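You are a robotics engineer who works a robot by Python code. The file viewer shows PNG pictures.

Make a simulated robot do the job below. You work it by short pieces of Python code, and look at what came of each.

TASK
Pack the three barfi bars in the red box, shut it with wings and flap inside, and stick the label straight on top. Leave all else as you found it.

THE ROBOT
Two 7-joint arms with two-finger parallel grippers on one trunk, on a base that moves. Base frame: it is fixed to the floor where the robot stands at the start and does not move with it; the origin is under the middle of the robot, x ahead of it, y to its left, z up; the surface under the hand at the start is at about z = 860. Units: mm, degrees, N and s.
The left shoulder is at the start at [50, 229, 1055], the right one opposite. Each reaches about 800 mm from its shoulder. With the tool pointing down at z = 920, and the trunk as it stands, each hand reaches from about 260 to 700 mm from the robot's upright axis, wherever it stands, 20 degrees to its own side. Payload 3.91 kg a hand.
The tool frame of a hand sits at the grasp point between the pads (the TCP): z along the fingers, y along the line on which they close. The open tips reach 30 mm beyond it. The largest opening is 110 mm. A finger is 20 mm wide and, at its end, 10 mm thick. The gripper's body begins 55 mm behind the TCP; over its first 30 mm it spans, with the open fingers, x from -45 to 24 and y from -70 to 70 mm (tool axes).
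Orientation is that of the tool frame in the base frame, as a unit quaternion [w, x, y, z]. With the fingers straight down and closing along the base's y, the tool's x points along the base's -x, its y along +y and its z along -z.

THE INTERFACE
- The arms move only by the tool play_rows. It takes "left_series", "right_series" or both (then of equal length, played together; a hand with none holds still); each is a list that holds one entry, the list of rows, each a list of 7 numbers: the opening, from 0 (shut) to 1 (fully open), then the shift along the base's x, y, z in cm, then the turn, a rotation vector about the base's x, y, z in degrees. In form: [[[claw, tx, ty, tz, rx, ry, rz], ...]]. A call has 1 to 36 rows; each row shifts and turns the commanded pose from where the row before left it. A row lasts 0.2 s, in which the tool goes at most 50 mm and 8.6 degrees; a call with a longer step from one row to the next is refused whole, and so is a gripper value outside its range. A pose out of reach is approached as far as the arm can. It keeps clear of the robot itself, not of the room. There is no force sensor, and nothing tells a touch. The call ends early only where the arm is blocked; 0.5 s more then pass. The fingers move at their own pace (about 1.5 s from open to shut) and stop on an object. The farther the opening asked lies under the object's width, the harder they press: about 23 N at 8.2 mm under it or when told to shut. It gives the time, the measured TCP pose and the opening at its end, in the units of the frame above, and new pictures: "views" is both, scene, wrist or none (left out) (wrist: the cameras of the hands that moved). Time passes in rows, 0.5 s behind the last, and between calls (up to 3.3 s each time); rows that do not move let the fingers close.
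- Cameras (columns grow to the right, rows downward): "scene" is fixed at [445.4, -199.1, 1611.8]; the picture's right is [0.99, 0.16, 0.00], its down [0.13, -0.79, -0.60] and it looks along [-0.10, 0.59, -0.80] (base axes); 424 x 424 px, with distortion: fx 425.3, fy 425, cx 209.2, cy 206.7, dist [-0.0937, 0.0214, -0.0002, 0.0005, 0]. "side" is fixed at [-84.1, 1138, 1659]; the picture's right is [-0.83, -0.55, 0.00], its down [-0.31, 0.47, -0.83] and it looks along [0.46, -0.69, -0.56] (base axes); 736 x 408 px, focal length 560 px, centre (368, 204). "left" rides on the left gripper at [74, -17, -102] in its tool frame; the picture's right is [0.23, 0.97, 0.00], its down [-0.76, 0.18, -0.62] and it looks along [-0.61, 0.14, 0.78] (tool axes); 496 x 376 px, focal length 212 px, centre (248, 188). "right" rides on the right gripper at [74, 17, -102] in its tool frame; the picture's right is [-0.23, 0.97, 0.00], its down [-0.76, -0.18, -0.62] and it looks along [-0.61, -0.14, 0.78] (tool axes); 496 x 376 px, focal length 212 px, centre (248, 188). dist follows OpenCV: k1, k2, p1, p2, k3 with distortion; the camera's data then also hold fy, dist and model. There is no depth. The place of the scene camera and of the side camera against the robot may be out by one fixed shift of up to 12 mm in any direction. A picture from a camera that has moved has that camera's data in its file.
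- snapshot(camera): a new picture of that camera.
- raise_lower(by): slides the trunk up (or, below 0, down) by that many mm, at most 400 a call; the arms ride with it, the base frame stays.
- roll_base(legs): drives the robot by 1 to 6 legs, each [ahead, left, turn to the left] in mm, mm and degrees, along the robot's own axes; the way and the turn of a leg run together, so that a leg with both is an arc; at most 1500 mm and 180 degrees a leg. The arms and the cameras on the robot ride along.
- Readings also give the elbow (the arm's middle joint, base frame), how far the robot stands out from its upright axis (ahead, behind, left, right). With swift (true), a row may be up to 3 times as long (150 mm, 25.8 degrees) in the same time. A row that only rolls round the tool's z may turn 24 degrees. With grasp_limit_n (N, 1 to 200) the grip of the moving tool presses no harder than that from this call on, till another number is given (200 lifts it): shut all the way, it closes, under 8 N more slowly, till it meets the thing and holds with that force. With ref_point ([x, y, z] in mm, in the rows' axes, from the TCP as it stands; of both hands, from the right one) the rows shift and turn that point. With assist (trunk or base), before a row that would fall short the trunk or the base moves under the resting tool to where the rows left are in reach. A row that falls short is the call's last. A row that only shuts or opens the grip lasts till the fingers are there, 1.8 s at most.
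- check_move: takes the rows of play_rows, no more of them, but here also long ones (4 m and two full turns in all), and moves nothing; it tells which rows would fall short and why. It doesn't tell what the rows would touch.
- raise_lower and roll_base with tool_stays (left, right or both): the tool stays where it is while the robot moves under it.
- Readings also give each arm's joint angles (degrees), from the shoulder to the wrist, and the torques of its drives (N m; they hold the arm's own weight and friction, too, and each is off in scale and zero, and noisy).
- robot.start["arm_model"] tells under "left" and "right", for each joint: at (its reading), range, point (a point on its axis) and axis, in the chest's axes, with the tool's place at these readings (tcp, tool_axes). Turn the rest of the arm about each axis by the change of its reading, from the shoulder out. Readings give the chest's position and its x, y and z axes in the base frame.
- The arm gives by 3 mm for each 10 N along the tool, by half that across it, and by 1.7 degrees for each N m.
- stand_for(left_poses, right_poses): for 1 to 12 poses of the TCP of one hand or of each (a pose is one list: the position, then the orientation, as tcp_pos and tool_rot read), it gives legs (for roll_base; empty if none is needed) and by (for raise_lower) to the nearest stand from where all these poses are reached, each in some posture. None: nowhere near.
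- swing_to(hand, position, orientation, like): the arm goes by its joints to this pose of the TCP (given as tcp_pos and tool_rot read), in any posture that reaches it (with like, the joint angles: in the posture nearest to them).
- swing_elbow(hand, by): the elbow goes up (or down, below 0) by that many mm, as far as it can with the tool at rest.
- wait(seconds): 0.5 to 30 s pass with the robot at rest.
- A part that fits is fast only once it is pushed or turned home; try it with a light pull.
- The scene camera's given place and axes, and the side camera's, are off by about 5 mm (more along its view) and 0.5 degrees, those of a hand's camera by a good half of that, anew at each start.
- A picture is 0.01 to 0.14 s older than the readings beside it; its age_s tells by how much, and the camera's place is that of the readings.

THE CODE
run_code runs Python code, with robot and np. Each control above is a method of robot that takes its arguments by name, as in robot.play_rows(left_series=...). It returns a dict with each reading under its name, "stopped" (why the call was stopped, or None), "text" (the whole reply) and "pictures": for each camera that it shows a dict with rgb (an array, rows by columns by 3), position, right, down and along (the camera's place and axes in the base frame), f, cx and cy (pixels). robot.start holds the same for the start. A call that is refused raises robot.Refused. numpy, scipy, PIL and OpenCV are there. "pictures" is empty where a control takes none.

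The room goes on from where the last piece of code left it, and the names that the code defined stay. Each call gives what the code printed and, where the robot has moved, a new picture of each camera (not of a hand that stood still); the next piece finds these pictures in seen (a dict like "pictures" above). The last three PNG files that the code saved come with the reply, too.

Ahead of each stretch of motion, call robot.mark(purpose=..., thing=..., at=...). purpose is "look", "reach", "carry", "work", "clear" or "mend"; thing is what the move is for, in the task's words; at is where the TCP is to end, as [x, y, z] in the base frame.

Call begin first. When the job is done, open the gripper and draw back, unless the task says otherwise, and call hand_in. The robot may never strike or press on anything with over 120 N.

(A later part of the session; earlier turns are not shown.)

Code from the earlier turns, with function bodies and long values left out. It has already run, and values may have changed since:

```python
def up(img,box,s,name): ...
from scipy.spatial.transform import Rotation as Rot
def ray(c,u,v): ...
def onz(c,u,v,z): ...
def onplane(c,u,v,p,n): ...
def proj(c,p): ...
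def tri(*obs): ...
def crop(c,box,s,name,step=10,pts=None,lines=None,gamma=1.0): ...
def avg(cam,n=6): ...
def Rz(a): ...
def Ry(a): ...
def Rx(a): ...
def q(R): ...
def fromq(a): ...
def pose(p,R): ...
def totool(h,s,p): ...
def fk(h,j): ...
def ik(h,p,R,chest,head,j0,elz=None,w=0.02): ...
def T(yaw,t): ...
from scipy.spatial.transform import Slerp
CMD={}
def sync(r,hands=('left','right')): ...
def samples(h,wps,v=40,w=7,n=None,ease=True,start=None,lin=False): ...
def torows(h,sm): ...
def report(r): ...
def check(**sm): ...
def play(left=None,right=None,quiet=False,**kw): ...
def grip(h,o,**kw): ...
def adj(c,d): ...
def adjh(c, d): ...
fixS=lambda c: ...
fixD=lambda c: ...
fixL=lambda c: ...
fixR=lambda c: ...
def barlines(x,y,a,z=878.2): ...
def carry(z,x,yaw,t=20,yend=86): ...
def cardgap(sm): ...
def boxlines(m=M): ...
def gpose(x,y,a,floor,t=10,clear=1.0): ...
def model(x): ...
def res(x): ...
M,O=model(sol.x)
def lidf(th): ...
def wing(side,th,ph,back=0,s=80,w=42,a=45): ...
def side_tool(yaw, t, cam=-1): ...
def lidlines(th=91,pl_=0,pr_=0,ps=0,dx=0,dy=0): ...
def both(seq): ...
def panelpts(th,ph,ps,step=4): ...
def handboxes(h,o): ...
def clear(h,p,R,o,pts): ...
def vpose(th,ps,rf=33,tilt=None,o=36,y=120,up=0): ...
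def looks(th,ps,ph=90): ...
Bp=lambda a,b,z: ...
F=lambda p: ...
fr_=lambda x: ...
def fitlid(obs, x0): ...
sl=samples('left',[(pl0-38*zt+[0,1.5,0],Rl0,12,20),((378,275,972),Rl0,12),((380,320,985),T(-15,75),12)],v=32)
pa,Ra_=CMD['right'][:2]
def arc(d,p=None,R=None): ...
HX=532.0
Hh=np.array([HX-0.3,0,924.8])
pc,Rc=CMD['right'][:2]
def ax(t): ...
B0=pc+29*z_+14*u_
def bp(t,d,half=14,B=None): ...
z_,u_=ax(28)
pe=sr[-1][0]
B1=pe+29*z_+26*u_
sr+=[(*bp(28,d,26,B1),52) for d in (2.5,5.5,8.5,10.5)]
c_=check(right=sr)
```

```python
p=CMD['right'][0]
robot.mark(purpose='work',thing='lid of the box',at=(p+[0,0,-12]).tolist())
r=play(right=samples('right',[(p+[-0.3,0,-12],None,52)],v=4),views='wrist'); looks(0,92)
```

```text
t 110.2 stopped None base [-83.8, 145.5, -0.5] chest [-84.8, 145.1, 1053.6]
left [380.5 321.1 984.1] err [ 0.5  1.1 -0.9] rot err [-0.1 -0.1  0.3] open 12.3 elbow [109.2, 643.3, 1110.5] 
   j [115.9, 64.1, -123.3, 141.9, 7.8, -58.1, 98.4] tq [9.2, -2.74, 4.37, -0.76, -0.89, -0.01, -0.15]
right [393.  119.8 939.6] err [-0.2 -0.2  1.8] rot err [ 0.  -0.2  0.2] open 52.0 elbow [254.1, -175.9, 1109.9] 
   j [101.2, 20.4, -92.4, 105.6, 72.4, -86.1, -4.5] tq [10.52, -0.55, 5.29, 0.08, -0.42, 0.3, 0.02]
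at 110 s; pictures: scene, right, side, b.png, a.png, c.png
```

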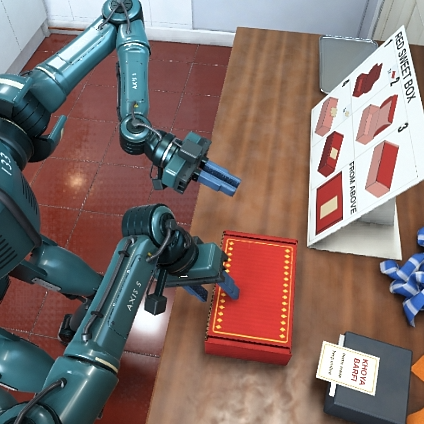

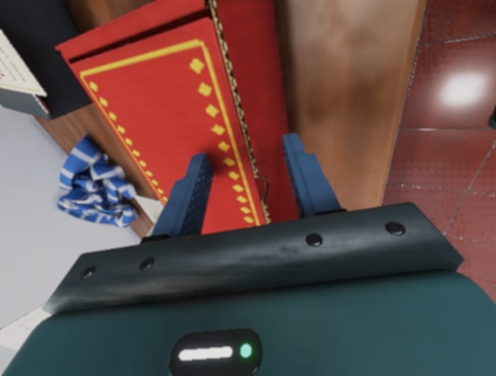

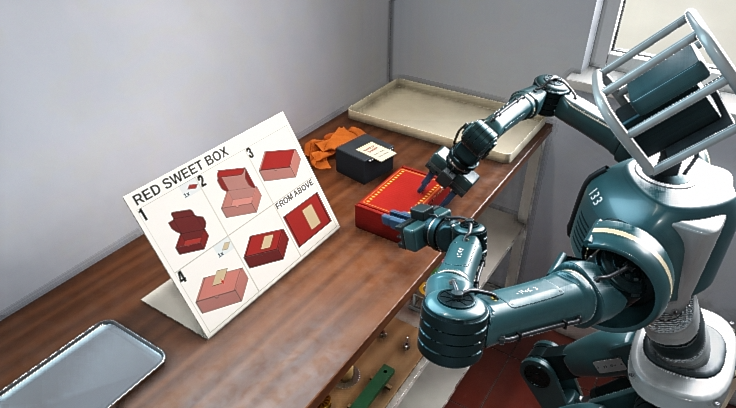

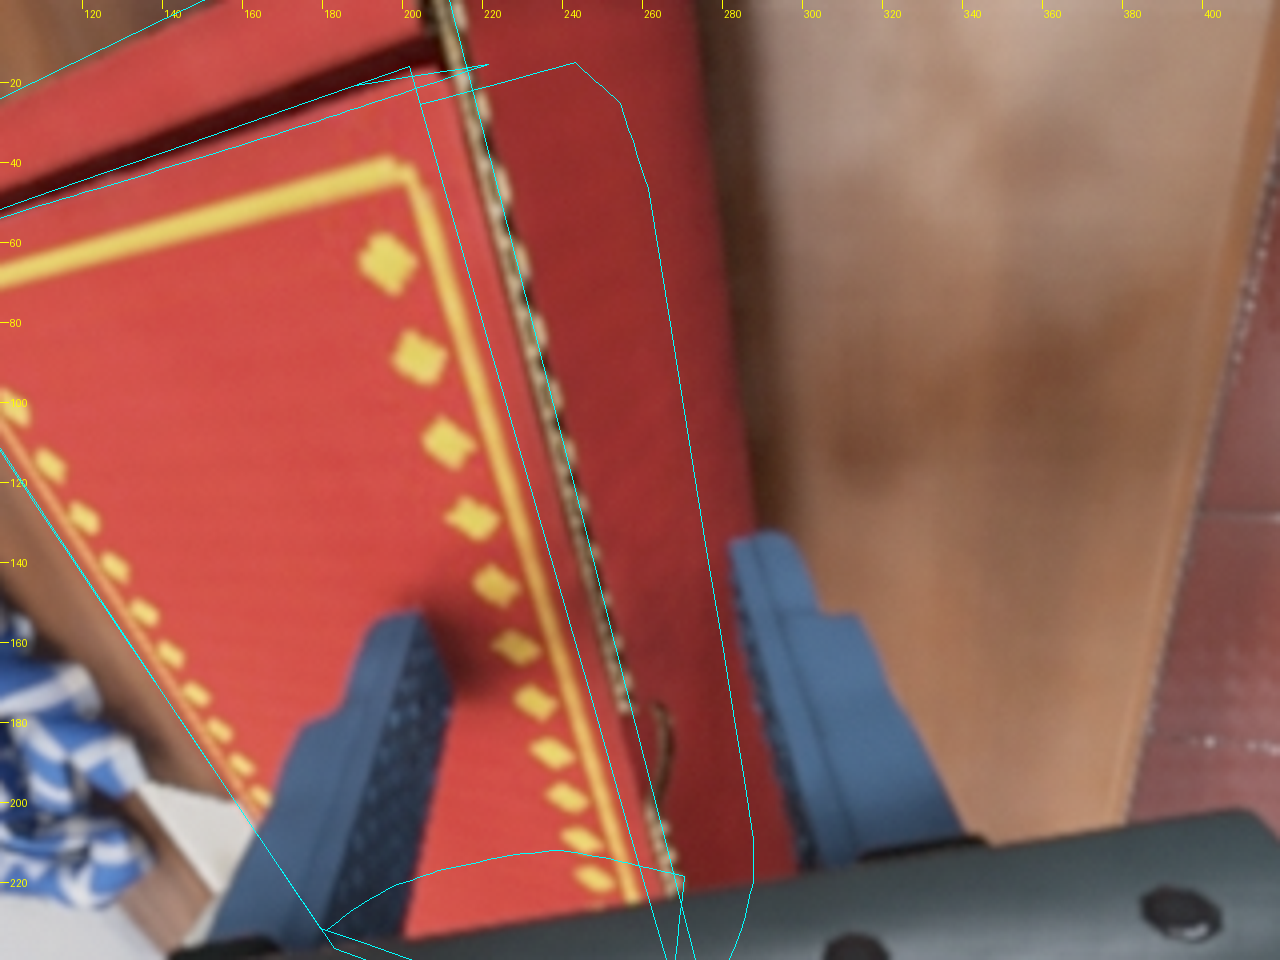

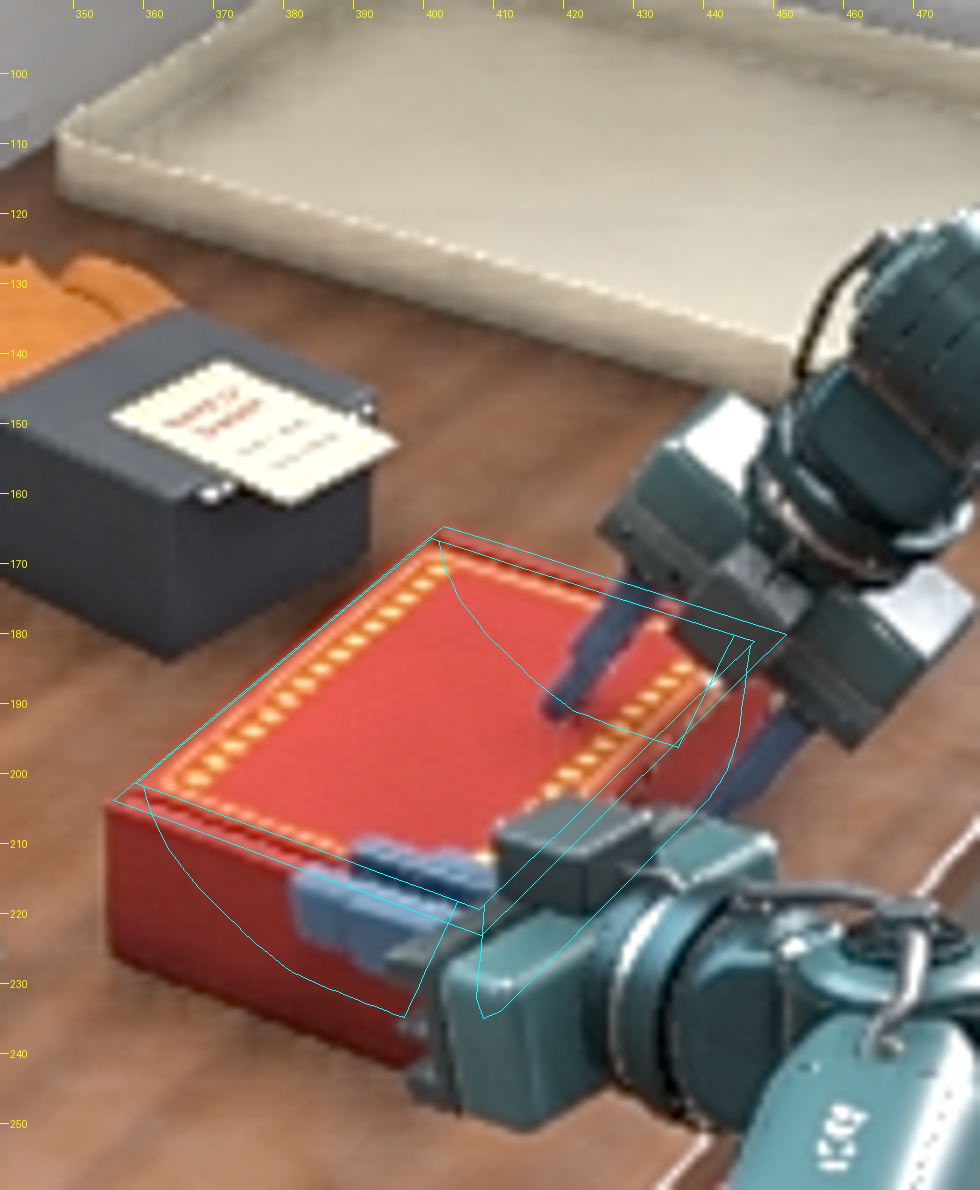

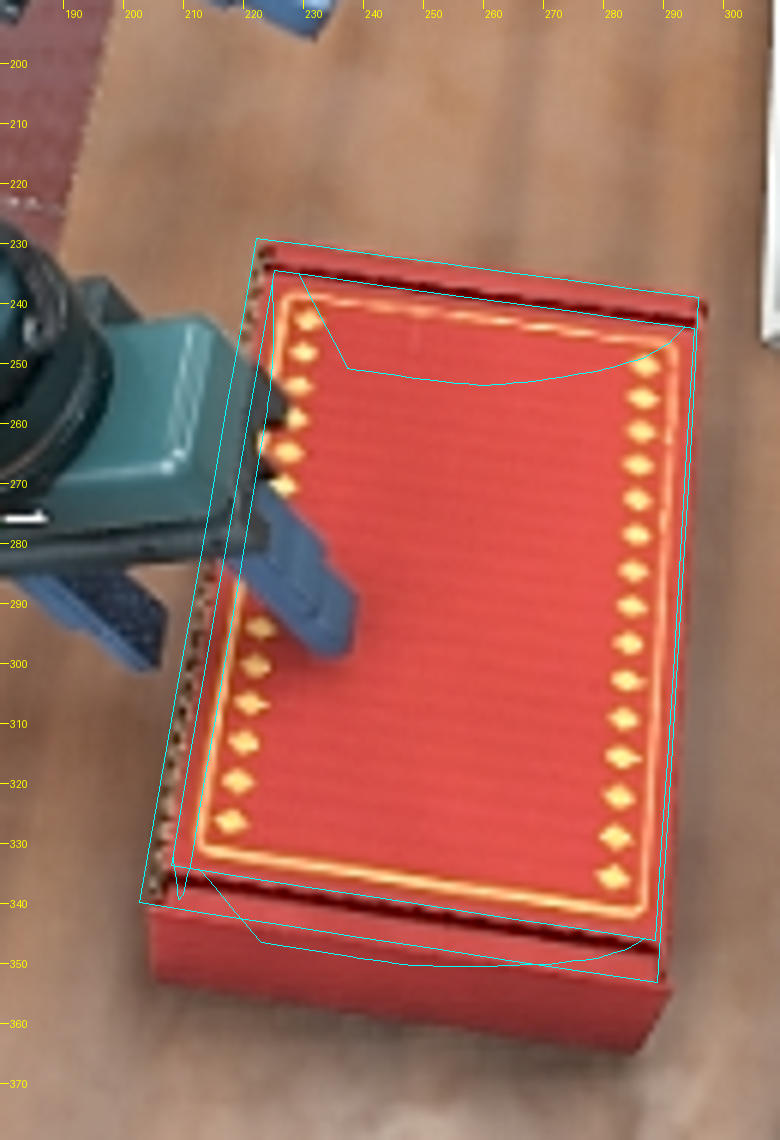

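```python
p=CMD['right'][0]
r=play(right=samples('right',[(p+[0,0,-3.5],None,52)],v=2),views='wrist')
crop(fixR(r['pictures']['right']),(40,0,360,240),4,'b.png',step=20,gamma=.8)
```

```text
t 111.5 stopped None base [-83.8, 145.5, -0.5] chest [-84.8, 145.1, 1053.6]
left [380.6 321.1 984.1] err [ 0.6  1.1 -0.9] rot err [-0.2 -0.1  0.1] open 12.3 elbow [109.2, 643.3, 1110.5] 
   j [115.9, 64.1, -123.3, 141.9, 7.8, -58.1, 98.4] tq [8.6, -2.65, 4.4, -0.4, -0.87, 0.0, -0.15]
right [391.4 121.  937. ] err [-1.8  1.   2.7] rot err [-0.  -0.2  0.2] open 52.0 elbow [253.0, -176.4, 1109.3] 
   j [100.9, 20.4, -92.7, 105.7, 72.0, -85.8, -4.3] tq [10.38, 0.01, 5.51, -0.06, -0.42, 0.34, 0.05]
at 111 s; pictures: scene, right, side, b.png
```

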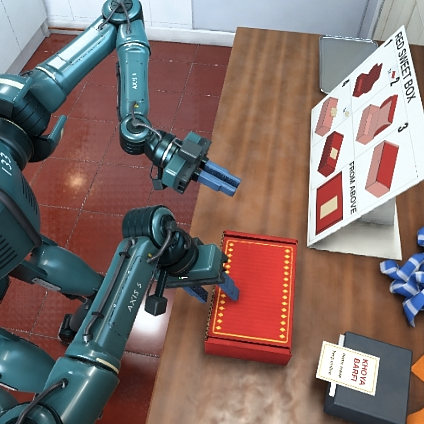

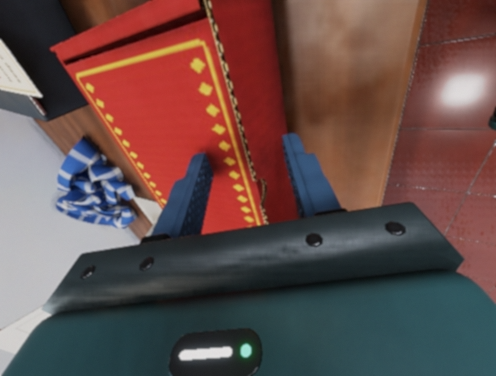

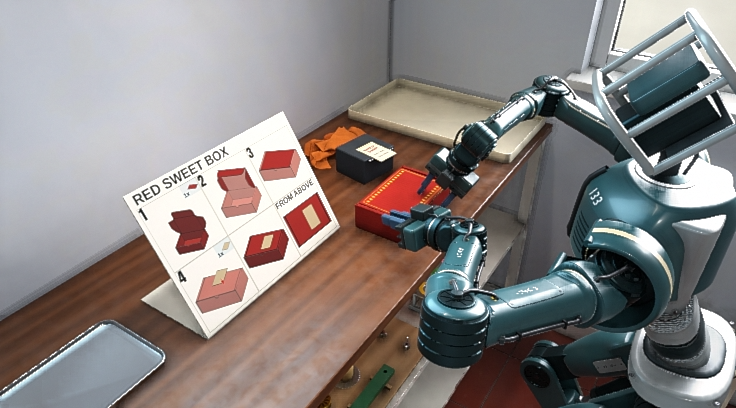

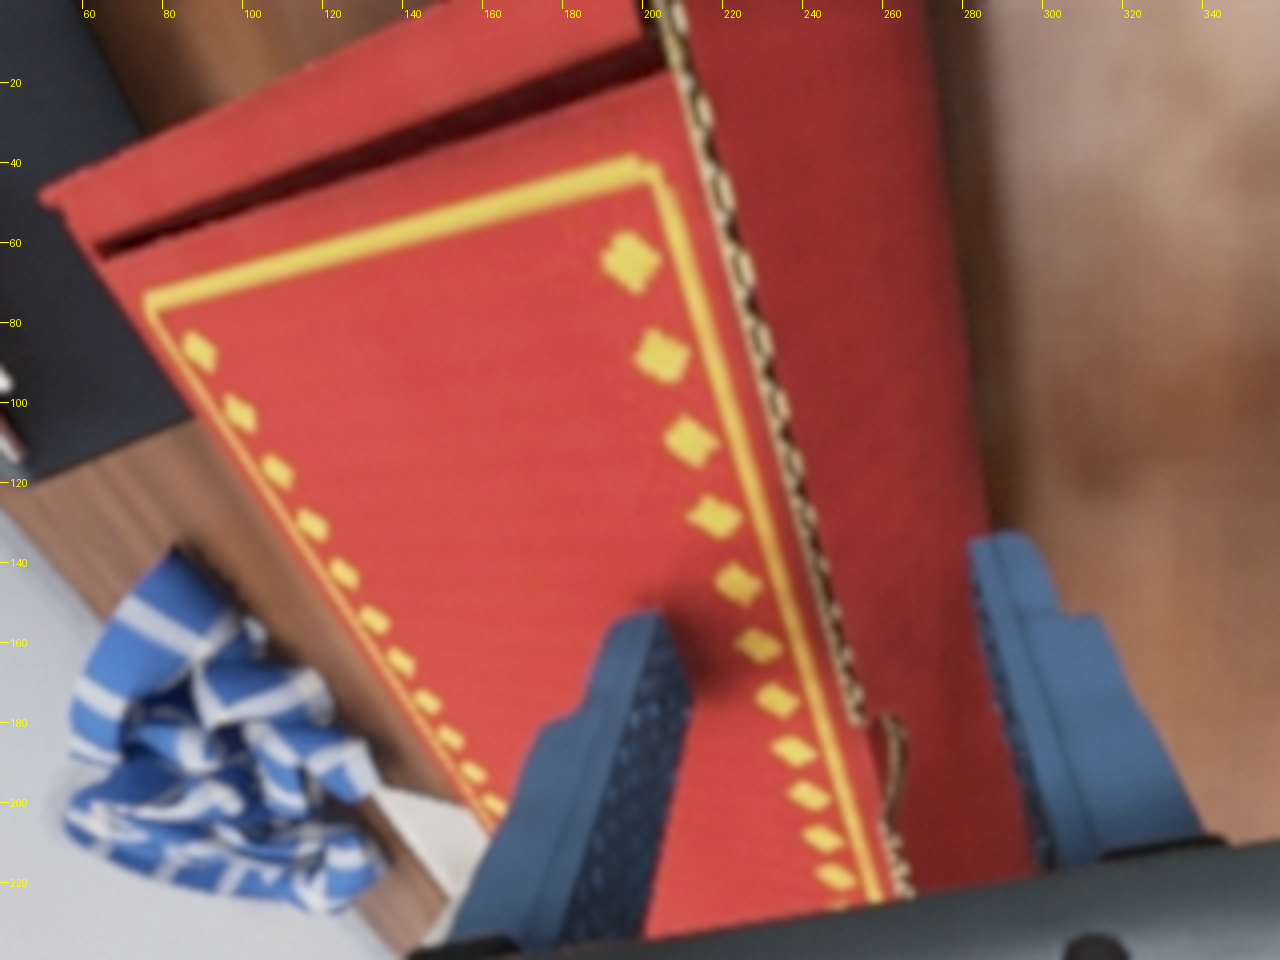

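```python
p=CMD['right'][0]
robot.mark(purpose='clear',thing='lid of the box',at=[385,95,985])
r=play(right=samples('right',[(p+[-1,0,22],None,52,14),((385,95,985),side_tool(3,38),30)],v=25),views='wrist')
R7=fixR(avg('right',3)); S7=fixS(avg('scene',4)); D7=fixD(avg('side',4)); L7=fixL(avg('left',3))
crop(R7,(40,0,360,240),4,'b.png',step=20,gamma=.8)
crop(L7,(0,0,260,140),5,'a.png',step=20,gamma=.6)
crop(S7,(190,220,310,375),7,'c.png',gamma=.8)
```

```text
t 113.0 stopped None base [-83.7, 145.5, -0.5] chest [-84.4, 145.2, 1053.6]
left [380.9 321.1 983.9] err [ 0.9  1.1 -1.1] rot err [-0.2 -0.1  0.1] open 12.3 elbow [109.2, 643.3, 1110.5] 
   j [115.9, 64.1, -123.3, 141.9, 7.9, -58.2, 98.4] tq [9.2, -3.29, 4.84, -0.5, -0.89, -0.1, -0.1]
right [385.1  94.9 987. ] err [ 0.1 -0.1  2. ] rot err [ 0.2 -0.1 -0. ] open 30.1 elbow [235.2, -211.6, 1131.2] 
   j [105.5, 27.0, -90.2, 115.2, 67.5, -86.7, -4.3] tq [10.86, 0.08, 6.07, -0.3, -0.57, 0.1, -0.04]
at 113 s; pictures: scene, right, side, b.png, a.png, c.png
```

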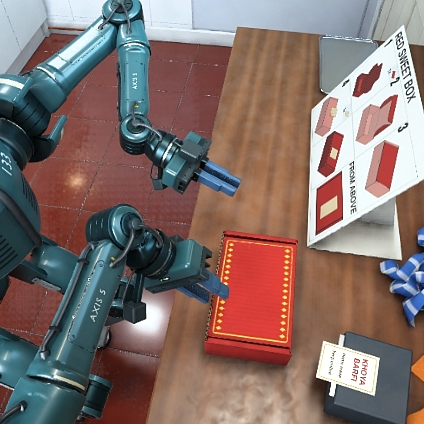

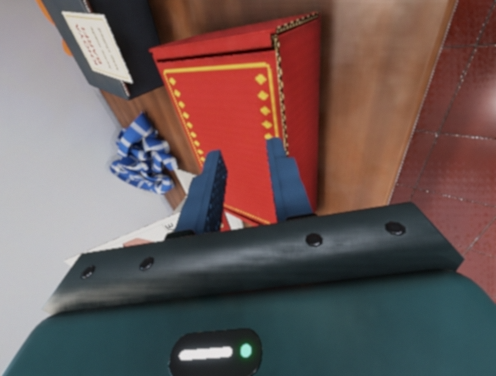

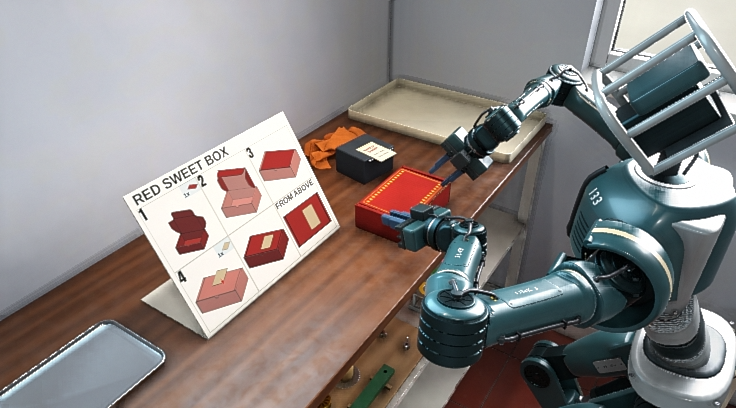

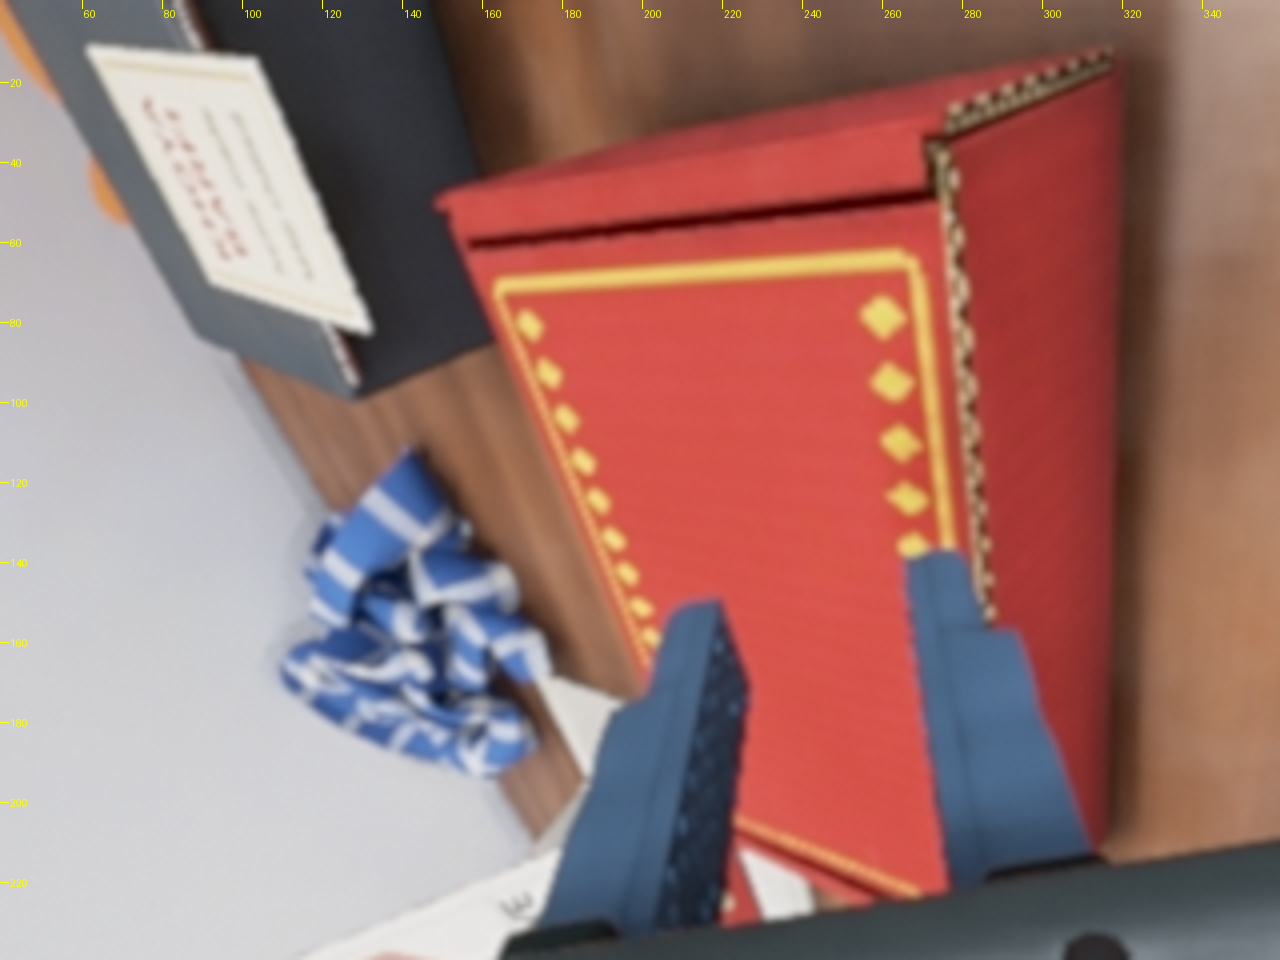

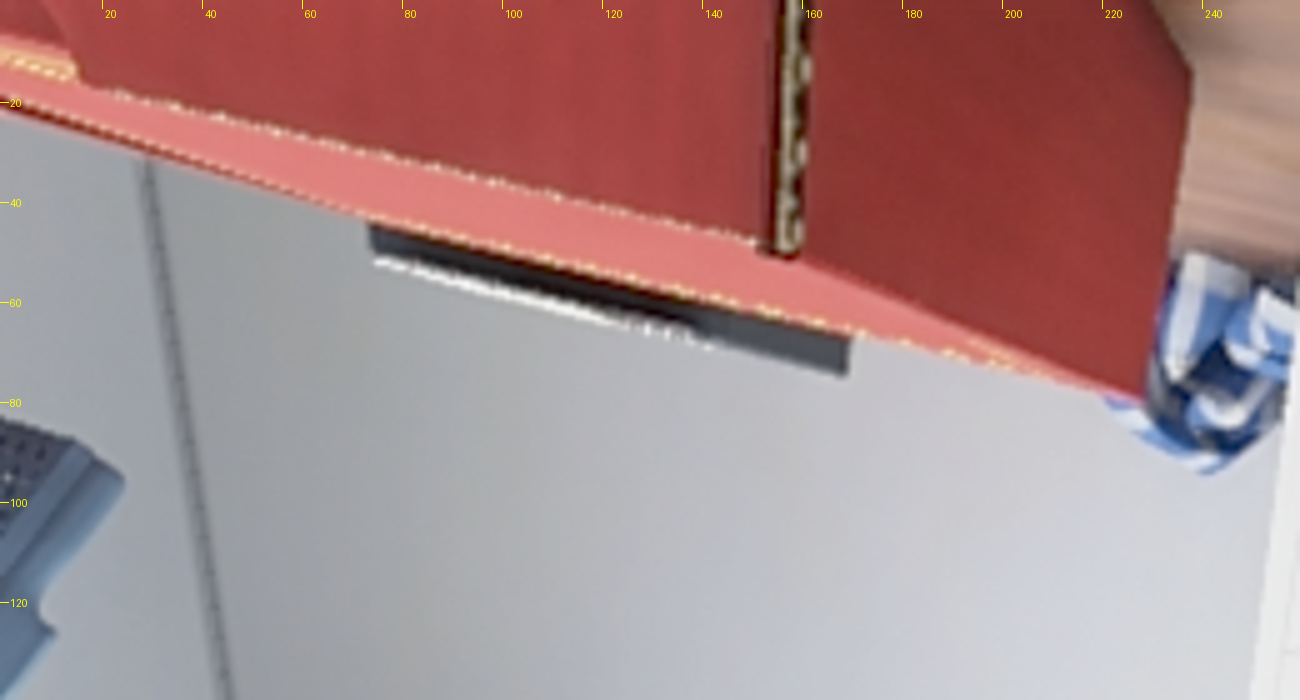

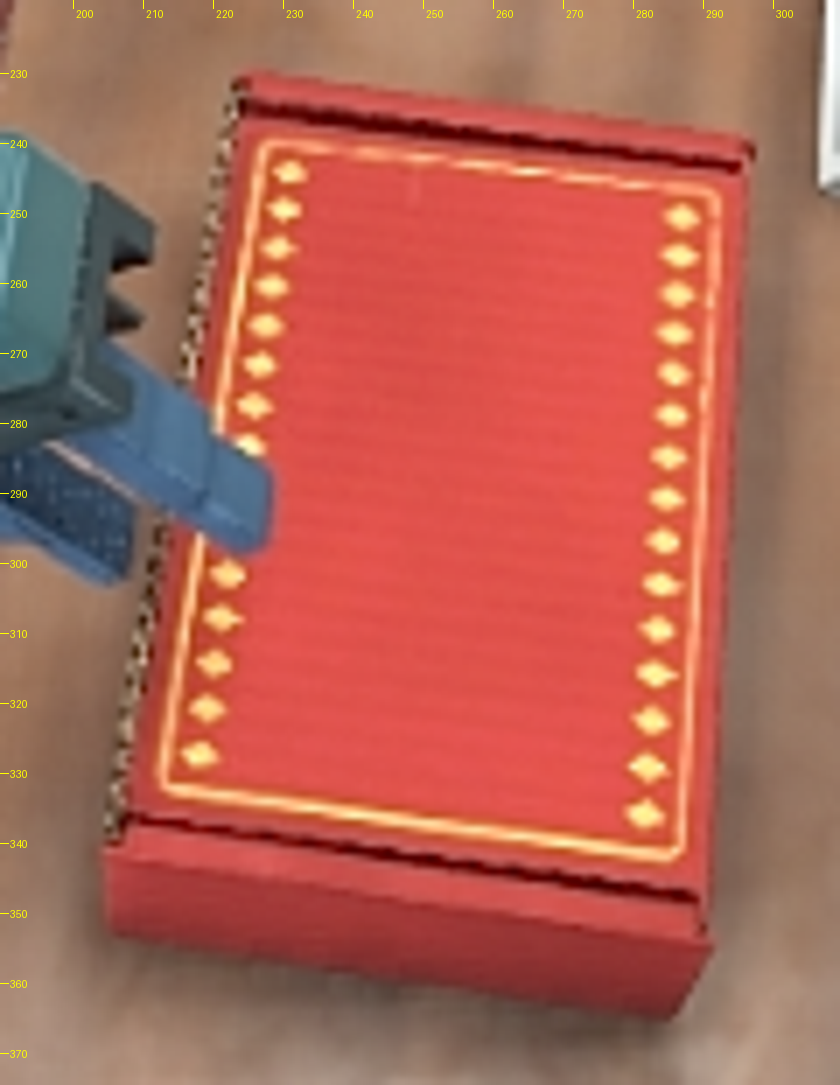

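```python
print('label',tri((S7,322.8,340.2),(D7,381.4,161.6),(R7,132.5,82.7)),tri((S7,315.3,377),(D7,396.6,152.8),(R7,103.7,13.5)),tri((S7,379.5,357.3),(D7,355.2,149.1),(R7,92,70)),tri((S7,374,395.5),(D7,371.2,141.2),(R7,60.7,10)))
print('bar',[onz(S7,*p,931) for p in [(339.7,333.5),(328.3,395),(344.3,335),(333.5,396.5)]])
print('box',[onz(S7,*p,925) for p in [(223,229.5),(297.3,239.3),(291,353.7),(204.3,340)]])
def boxpts(lo,hi,n=12):
    g=[np.linspace(a,b,n) for a,b in zip(lo,hi)]; Q=np.array(np.meshgrid(*g)).reshape(3,-1).T
    return Q[(np.isclose(Q,lo)|np.isclose(Q,hi)).any(1)]
LC=np.array([578.9,29.4,932.3]); LY=-9.6
OB={'box':boxpts((394,32.5,860),(535,250.5,925),36),'disp':LC*[1,1,0]+Rz(LY).apply(boxpts((31,-62,860),(145,62,931),24)),'bar':LC*[1,1,0]+Rz(LY).apply(boxpts((24,-52,926),(31,52,931),24))}
GAM=37.6
def lpose(a=5,back=0,dep=15,lat=-8,up=0):
    Rl=Rz(LY)*Ry(a); R=Rl*side_tool(GAM,90); tip=LC+Rz(LY).apply([10,0,up])+Rl.apply([dep-10,lat,0])
    return tip-(30+back)*R.apply([0,0,1]),R
gp,Rgl=lpose(); pre=lpose(back=45,up=2)[0]; print(gp,pre,clear('right',gp,Rgl,26,OB))
sl_=Slerp([0,1],Rot.concatenate([CMD['right'][1],Rgl]))
wp=[((420,10,988),sl_(.45),26),((475,-40,962),sl_(.85)),(pre,Rgl,26)]
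sr=samples('right',wp,v=35,w=7)
for p,R,o in sr: print(p.round(),clear('right',p,R,o,OB))
c_=check(right=sr+samples('right',[(gp,Rgl)],start=sr[-1]))
```

```text
label (array([583.9,  59.5, 932.2]), [1.2, 1.7, 0.6]) (array([573.9,  -1.1, 932.2]), [1.3, 1.0, 0.5]) (array([675.1,  43.8, 934.5]), [0.6, 0.8, 1.1]) (array([663.6, -16.8, 934.5]), [0.9, 0.3, 0.7])
bar [array([612.6,  75.9, 931. ]), array([595.8, -24.1, 931. ]), array([620.2,  74.5, 931. ]), array([603.7, -25.1, 931. ])]
box [array([394.2, 249.9, 925. ]), array([535.4, 250.5, 925. ]), array([536.5,  32.7, 925. ]), array([395.8,  32.9, 925. ])]
[565.9   4.9 933.9] [526.3 -16.2 939. ] {'box': (12.5, 'motor'), 'disp': (11.3, 'f+'), 'bar': (8.6, 'f+'), 'low': 866}
[388.  83. 986.] {'box': (23.4, 'f+'), 'disp': (195.7, 'f-'), 'bar': (188.9, 'f-'), 'low': 948}
[395.  60. 987.] {'box': (24.5, 'f+'), 'disp': (186.2, 'f-'), 'bar': (179.5, 'f-'), 'low': 949}
[405.  37. 988.] {'box': (25.8, 'f+'), 'disp': (174.1, 'f-'), 'bar': (167.5, 'f-'), 'low': 951}
[416.  15. 988.] {'box': (28.3, 'f+'), 'disp': (161.6, 'f-'), 'bar': (155.1, 'f-'), 'low': 952}
[430.  -4. 986.] {'box': (34.5, 'f+'), 'disp': (147.9, 'f-'), 'bar': (141.5, 'f-'), 'low': 945}
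[446. -25. 978.] {'box': (44.5, 'f+'), 'disp': (129.1, 'f-'), 'bar': (123.5, 'f-'), 'low': 928}
[465. -38. 967.] {'box': (52.1, 'f+'), 'disp': (108.0, 'f+'), 'bar': (103.3, 'f+'), 'low': 910}
[488. -38. 956.] {'box': (48.7, 'f+'), 'disp': (83.1, 'f+'), 'bar': (78.2, 'f+'), 'low': 893}
[512. -26. 945.] {'box': (35.6, 'f+'), 'disp': (59.3, 'f+'), 'bar': (52.4, 'f+'), 'low': 879}
[526. -16. 939.] {'box': (27.8, 'f+'), 'disp': (46.7, 'f+'), 'bar': (39.7, 'f+'), 'low': 871}
every row is in reach
at 113 s; pictures: scene, side
```

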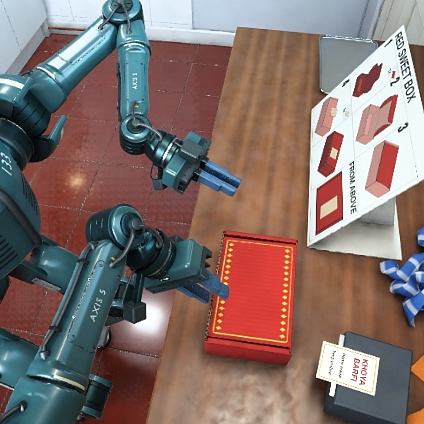

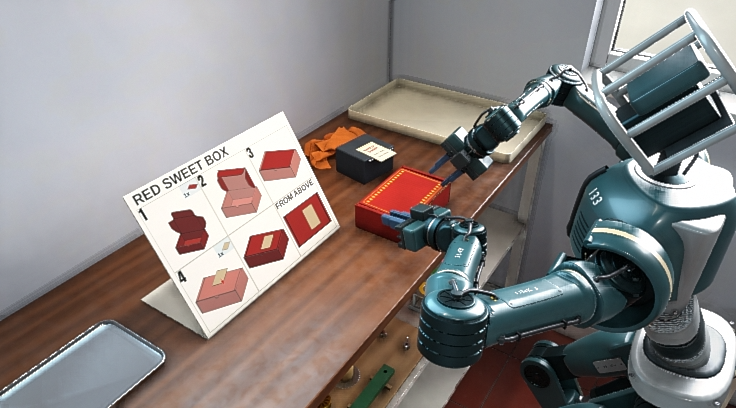

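```python
robot.mark(purpose='reach',thing='label',at=gp.tolist())
r=play(right=sr,views='wrist')
R8=fixR(avg('right',3))
lab=[LC+Rz(LY).apply([a,b,z]) for a,b,z in [(0,30.7,0),(92,30.7,2.2),(92,-30.7,2.2),(0,-30.7,0),(0,30.7,0)]]
crop(R8,(150,20,350,240),5.5,'b.png',step=20,gamma=.8,lines=[lab])
```

```text
t 115.4 stopped None base [-83.8, 145.5, -0.5] chest [-84.6, 145.4, 1054.7]
left [380.9 320.9 984.1] err [ 0.9  0.9 -0.9] rot err [-0.2 -0.1  0.1] open 12.3 elbow [110.6, 644.2, 1111.5] 
   j [115.6, 64.0, -123.4, 141.9, 7.5, -58.3, 98.6] tq [8.56, -3.05, 4.86, -0.66, -0.97, 0.03, -0.09]
right [525.5 -16.  939.3] err [-0.8  0.2  0.3] rot err [0.2 0.3 0.3] open 25.9 elbow [148.4, -325.8, 981.5] 
   j [67.3, 52.6, -79.3, 103.4, -14.1, -21.0, 3.8] tq [11.43, 1.92, 7.13, 3.16, -0.35, -0.02, -0.1]
at 115 s; pictures: scene, right, side, b.png
```

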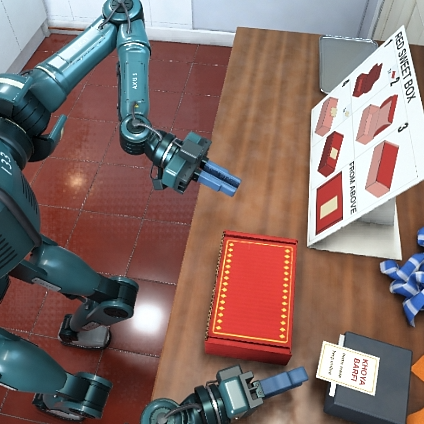

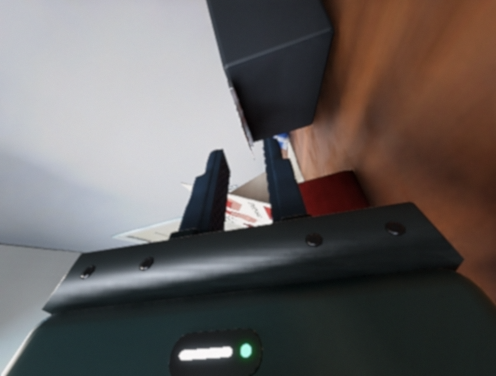

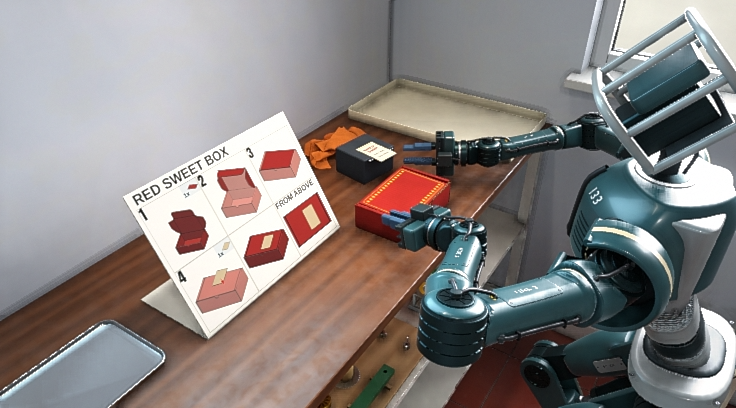

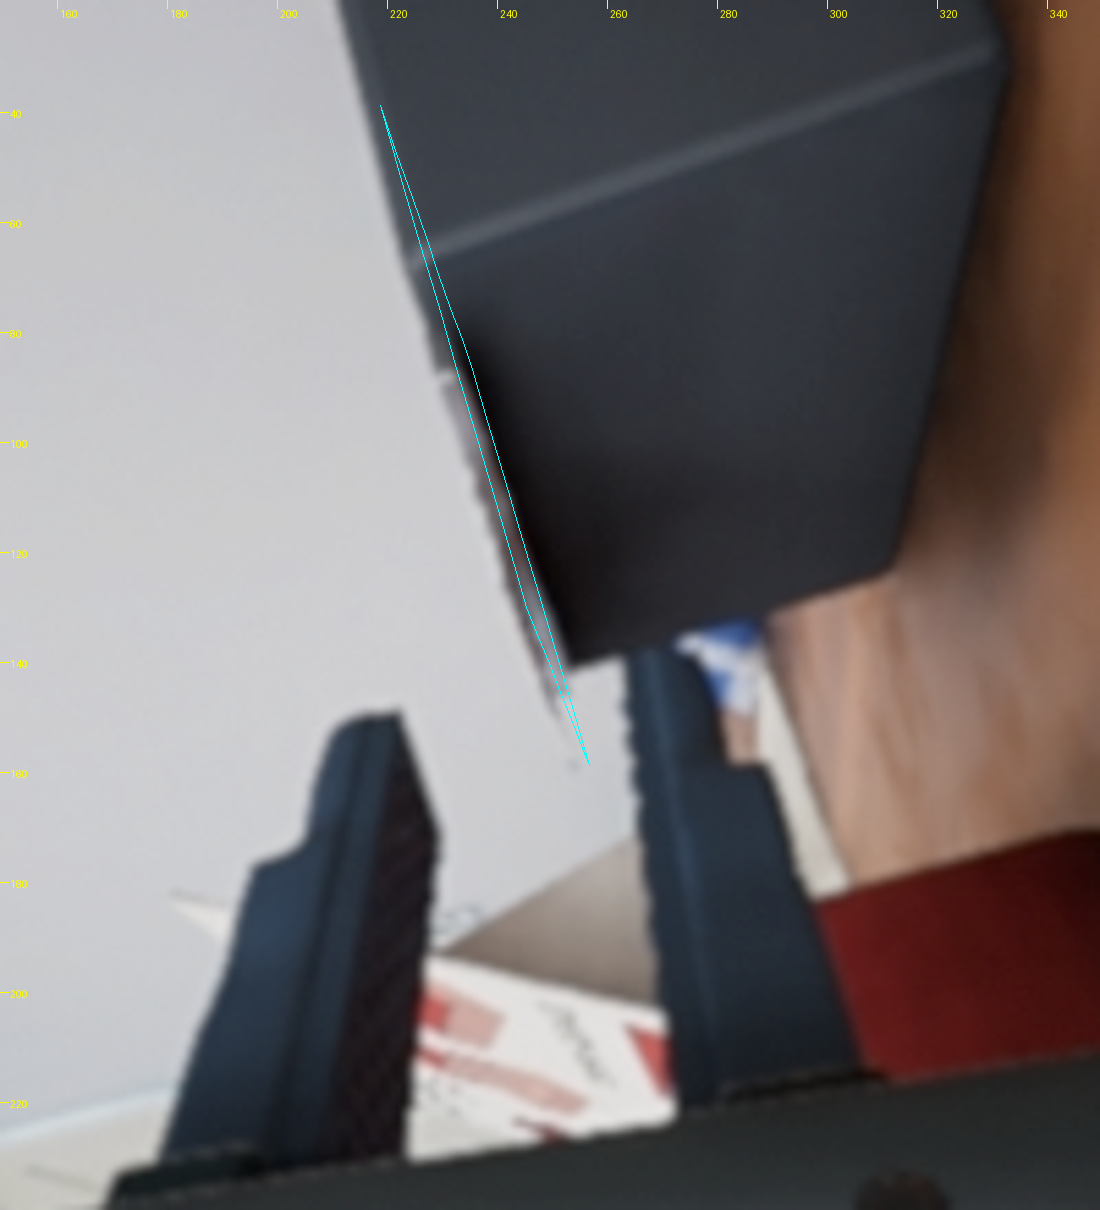

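```python
LC[2]=934.2
gp,Rgl=lpose()
r=play(right=samples('right',[(gp,Rgl,26)],v=16),views='wrist')
R9=fixR(avg('right',3)); rr=r
lab=[LC+Rz(LY).apply([a,b,0]) for a,b in [(0,30.7),(92,30.7),(92,-30.7),(0,-30.7),(0,30.7)]]
Ft=lambda p:np.array(r['right_tcp_pos'])+fromq(r['right_tool_rot']).apply(p)
crop(R9,(150,20,350,240),5.5,'b.png',step=20,gamma=.7,lines=[lab]+[[Ft([10,s_*13,-30]),Ft([10,s_*13,30]),Ft([-10,s_*13,30]),Ft([-10,s_*13,-30])] for s_ in(1,-1)])
crop(fixS(avg('scene',3)),(270,320,400,424),9,'c.png',lines=[lab])
```

```text
t 116.8 stopped None base [-83.8, 145.5, -0.5] chest [-84.5, 145.5, 1053.2]
left [380.8 320.9 984.2] err [ 0.8  0.9 -0.8] rot err [-0.2 -0.1  0.1] open 12.3 elbow [111.5, 645.7, 1108.9] 
   j [116.1, 64.0, -123.3, 141.9, 8.2, -58.2, 98.3] tq [8.38, -2.17, 4.93, -0.75, -0.94, -0.07, -0.11]
right [567.4   5.8 937.5] err [1.5 0.9 1.7] rot err [ 0.1 -0.1  0.3] open 25.9 elbow [182.4, -288.7, 981.1] 
   j [70.4, 44.6, -81.2, 93.0, -15.4, -18.9, 5.7] tq [13.2, 0.65, 7.14, 2.13, -0.32, 0.02, -0.08]
at 117 s; pictures: scene, right, side, b.png, c.png
```

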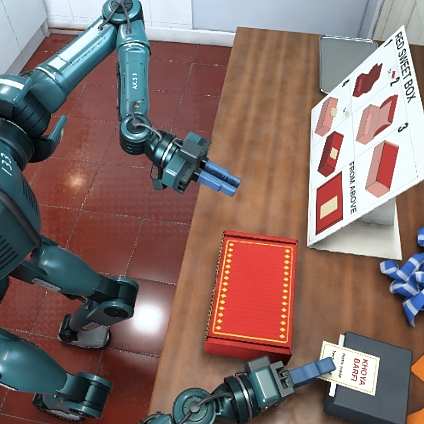

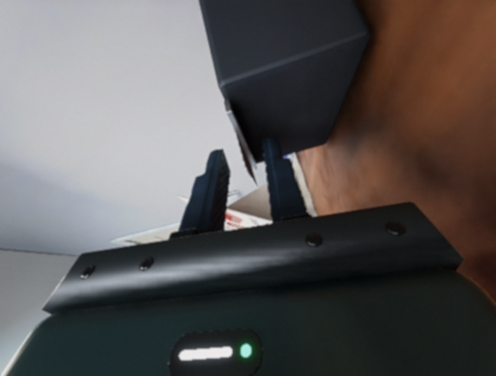

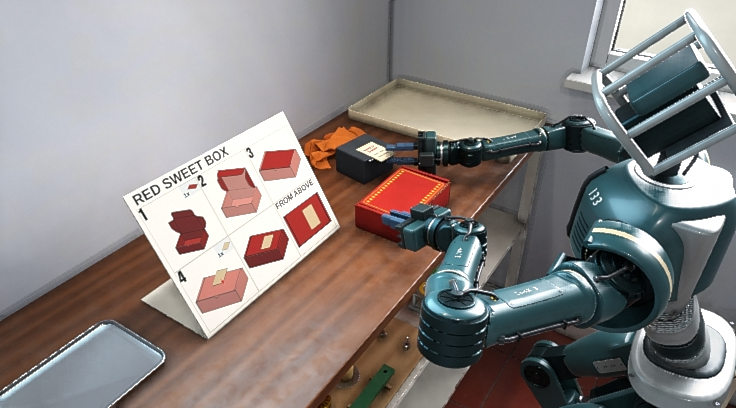

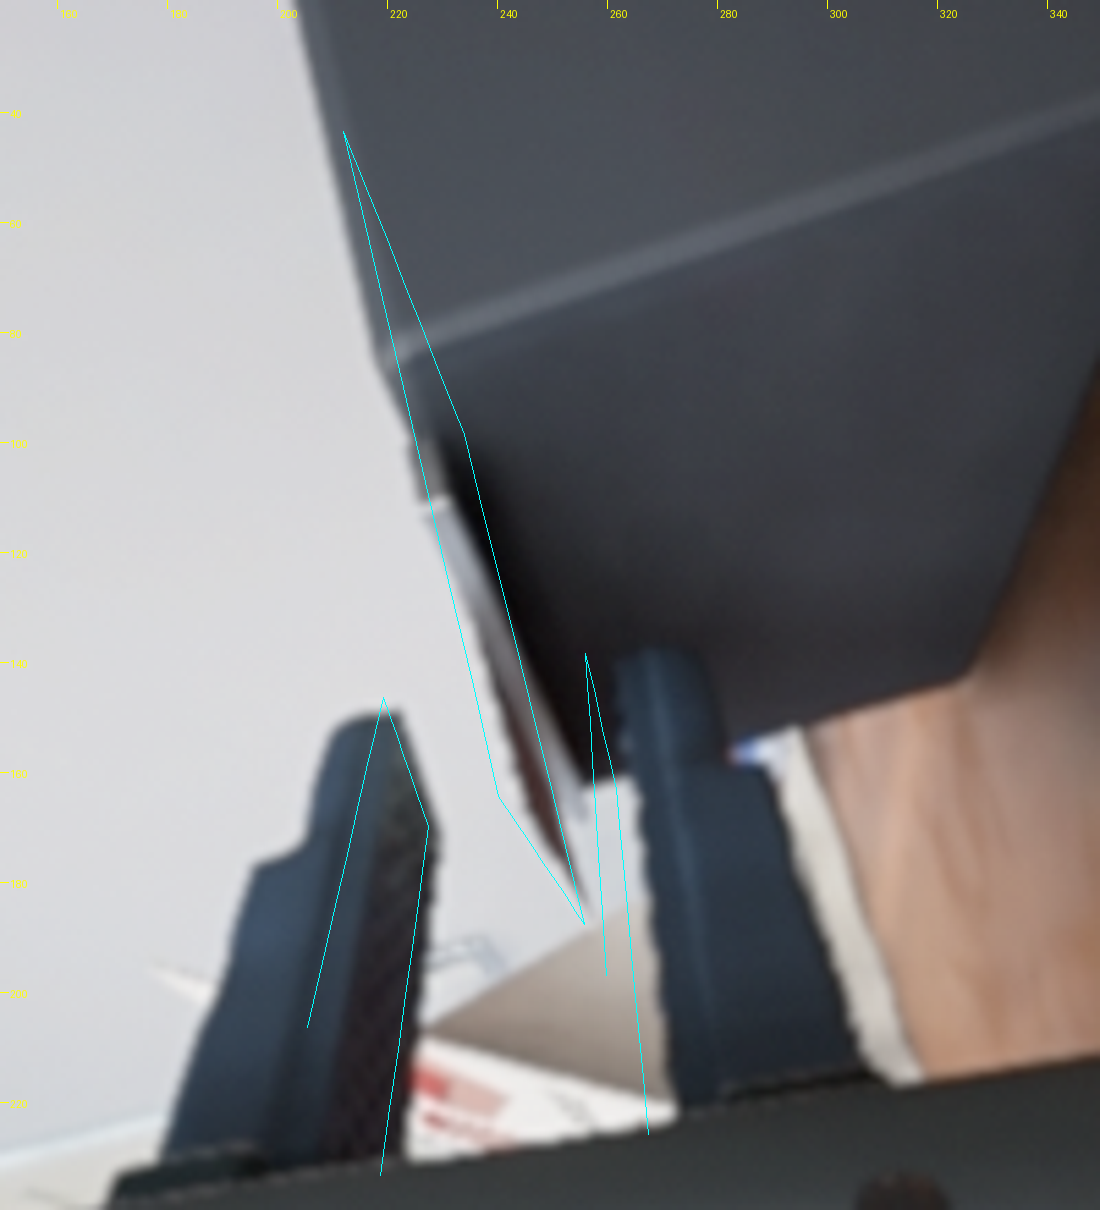

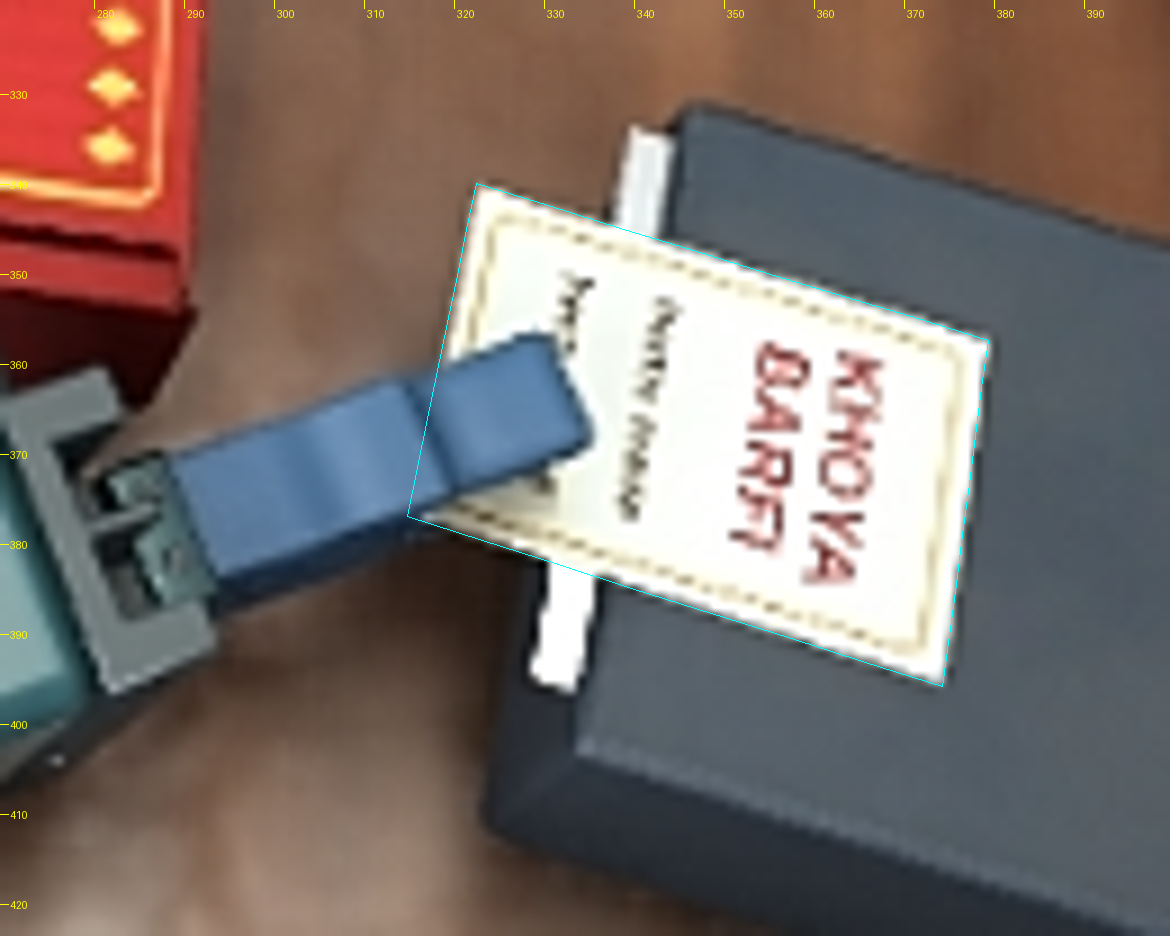

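```python
gp2=gp+[-1.5,-0.5,1.3]
r=play(right=[(gp2,Rgl,0),(gp2,Rgl,0),(gp2,Rgl,0)],views='wrist')
crop(fixR(avg('right',3)),(150,20,350,240),5,'b.png',step=20,gamma=.7)
crop(fixS(avg('scene',3)),(270,320,400,424),9,'c.png',lines=[lab])
crop(fixD(avg('side',3)),(330,120,450,190),10,'a.png',lines=[lab])
```

```text
t 117.5 stopped None base [-83.8, 145.5, -0.5] chest [-84.8, 145.5, 1053.2]
left [380.6 321.  984.1] err [ 0.6  1.  -0.9] rot err [-0.2 -0.1  0.1] open 12.3 elbow [111.5, 645.7, 1108.9] 
   j [116.0, 64.1, -123.3, 141.9, 8.1, -58.2, 98.3] tq [8.37, -2.57, 4.45, -0.85, -0.97, -0.04, -0.11]
right [564.    4.4 938.2] err [-0.4 -0.   1.1] rot err [ 0.1 -0.4  0.2] open 0.3 elbow [180.9, -291.6, 978.1] 
   j [70.5, 45.1, -81.2, 93.6, -15.3, -19.1, 5.6] tq [11.46, 0.71, 6.67, 2.11, -0.28, -0.09, 0.02]
at 118 s; pictures: scene, right, side, b.png, c.png, a.png
```

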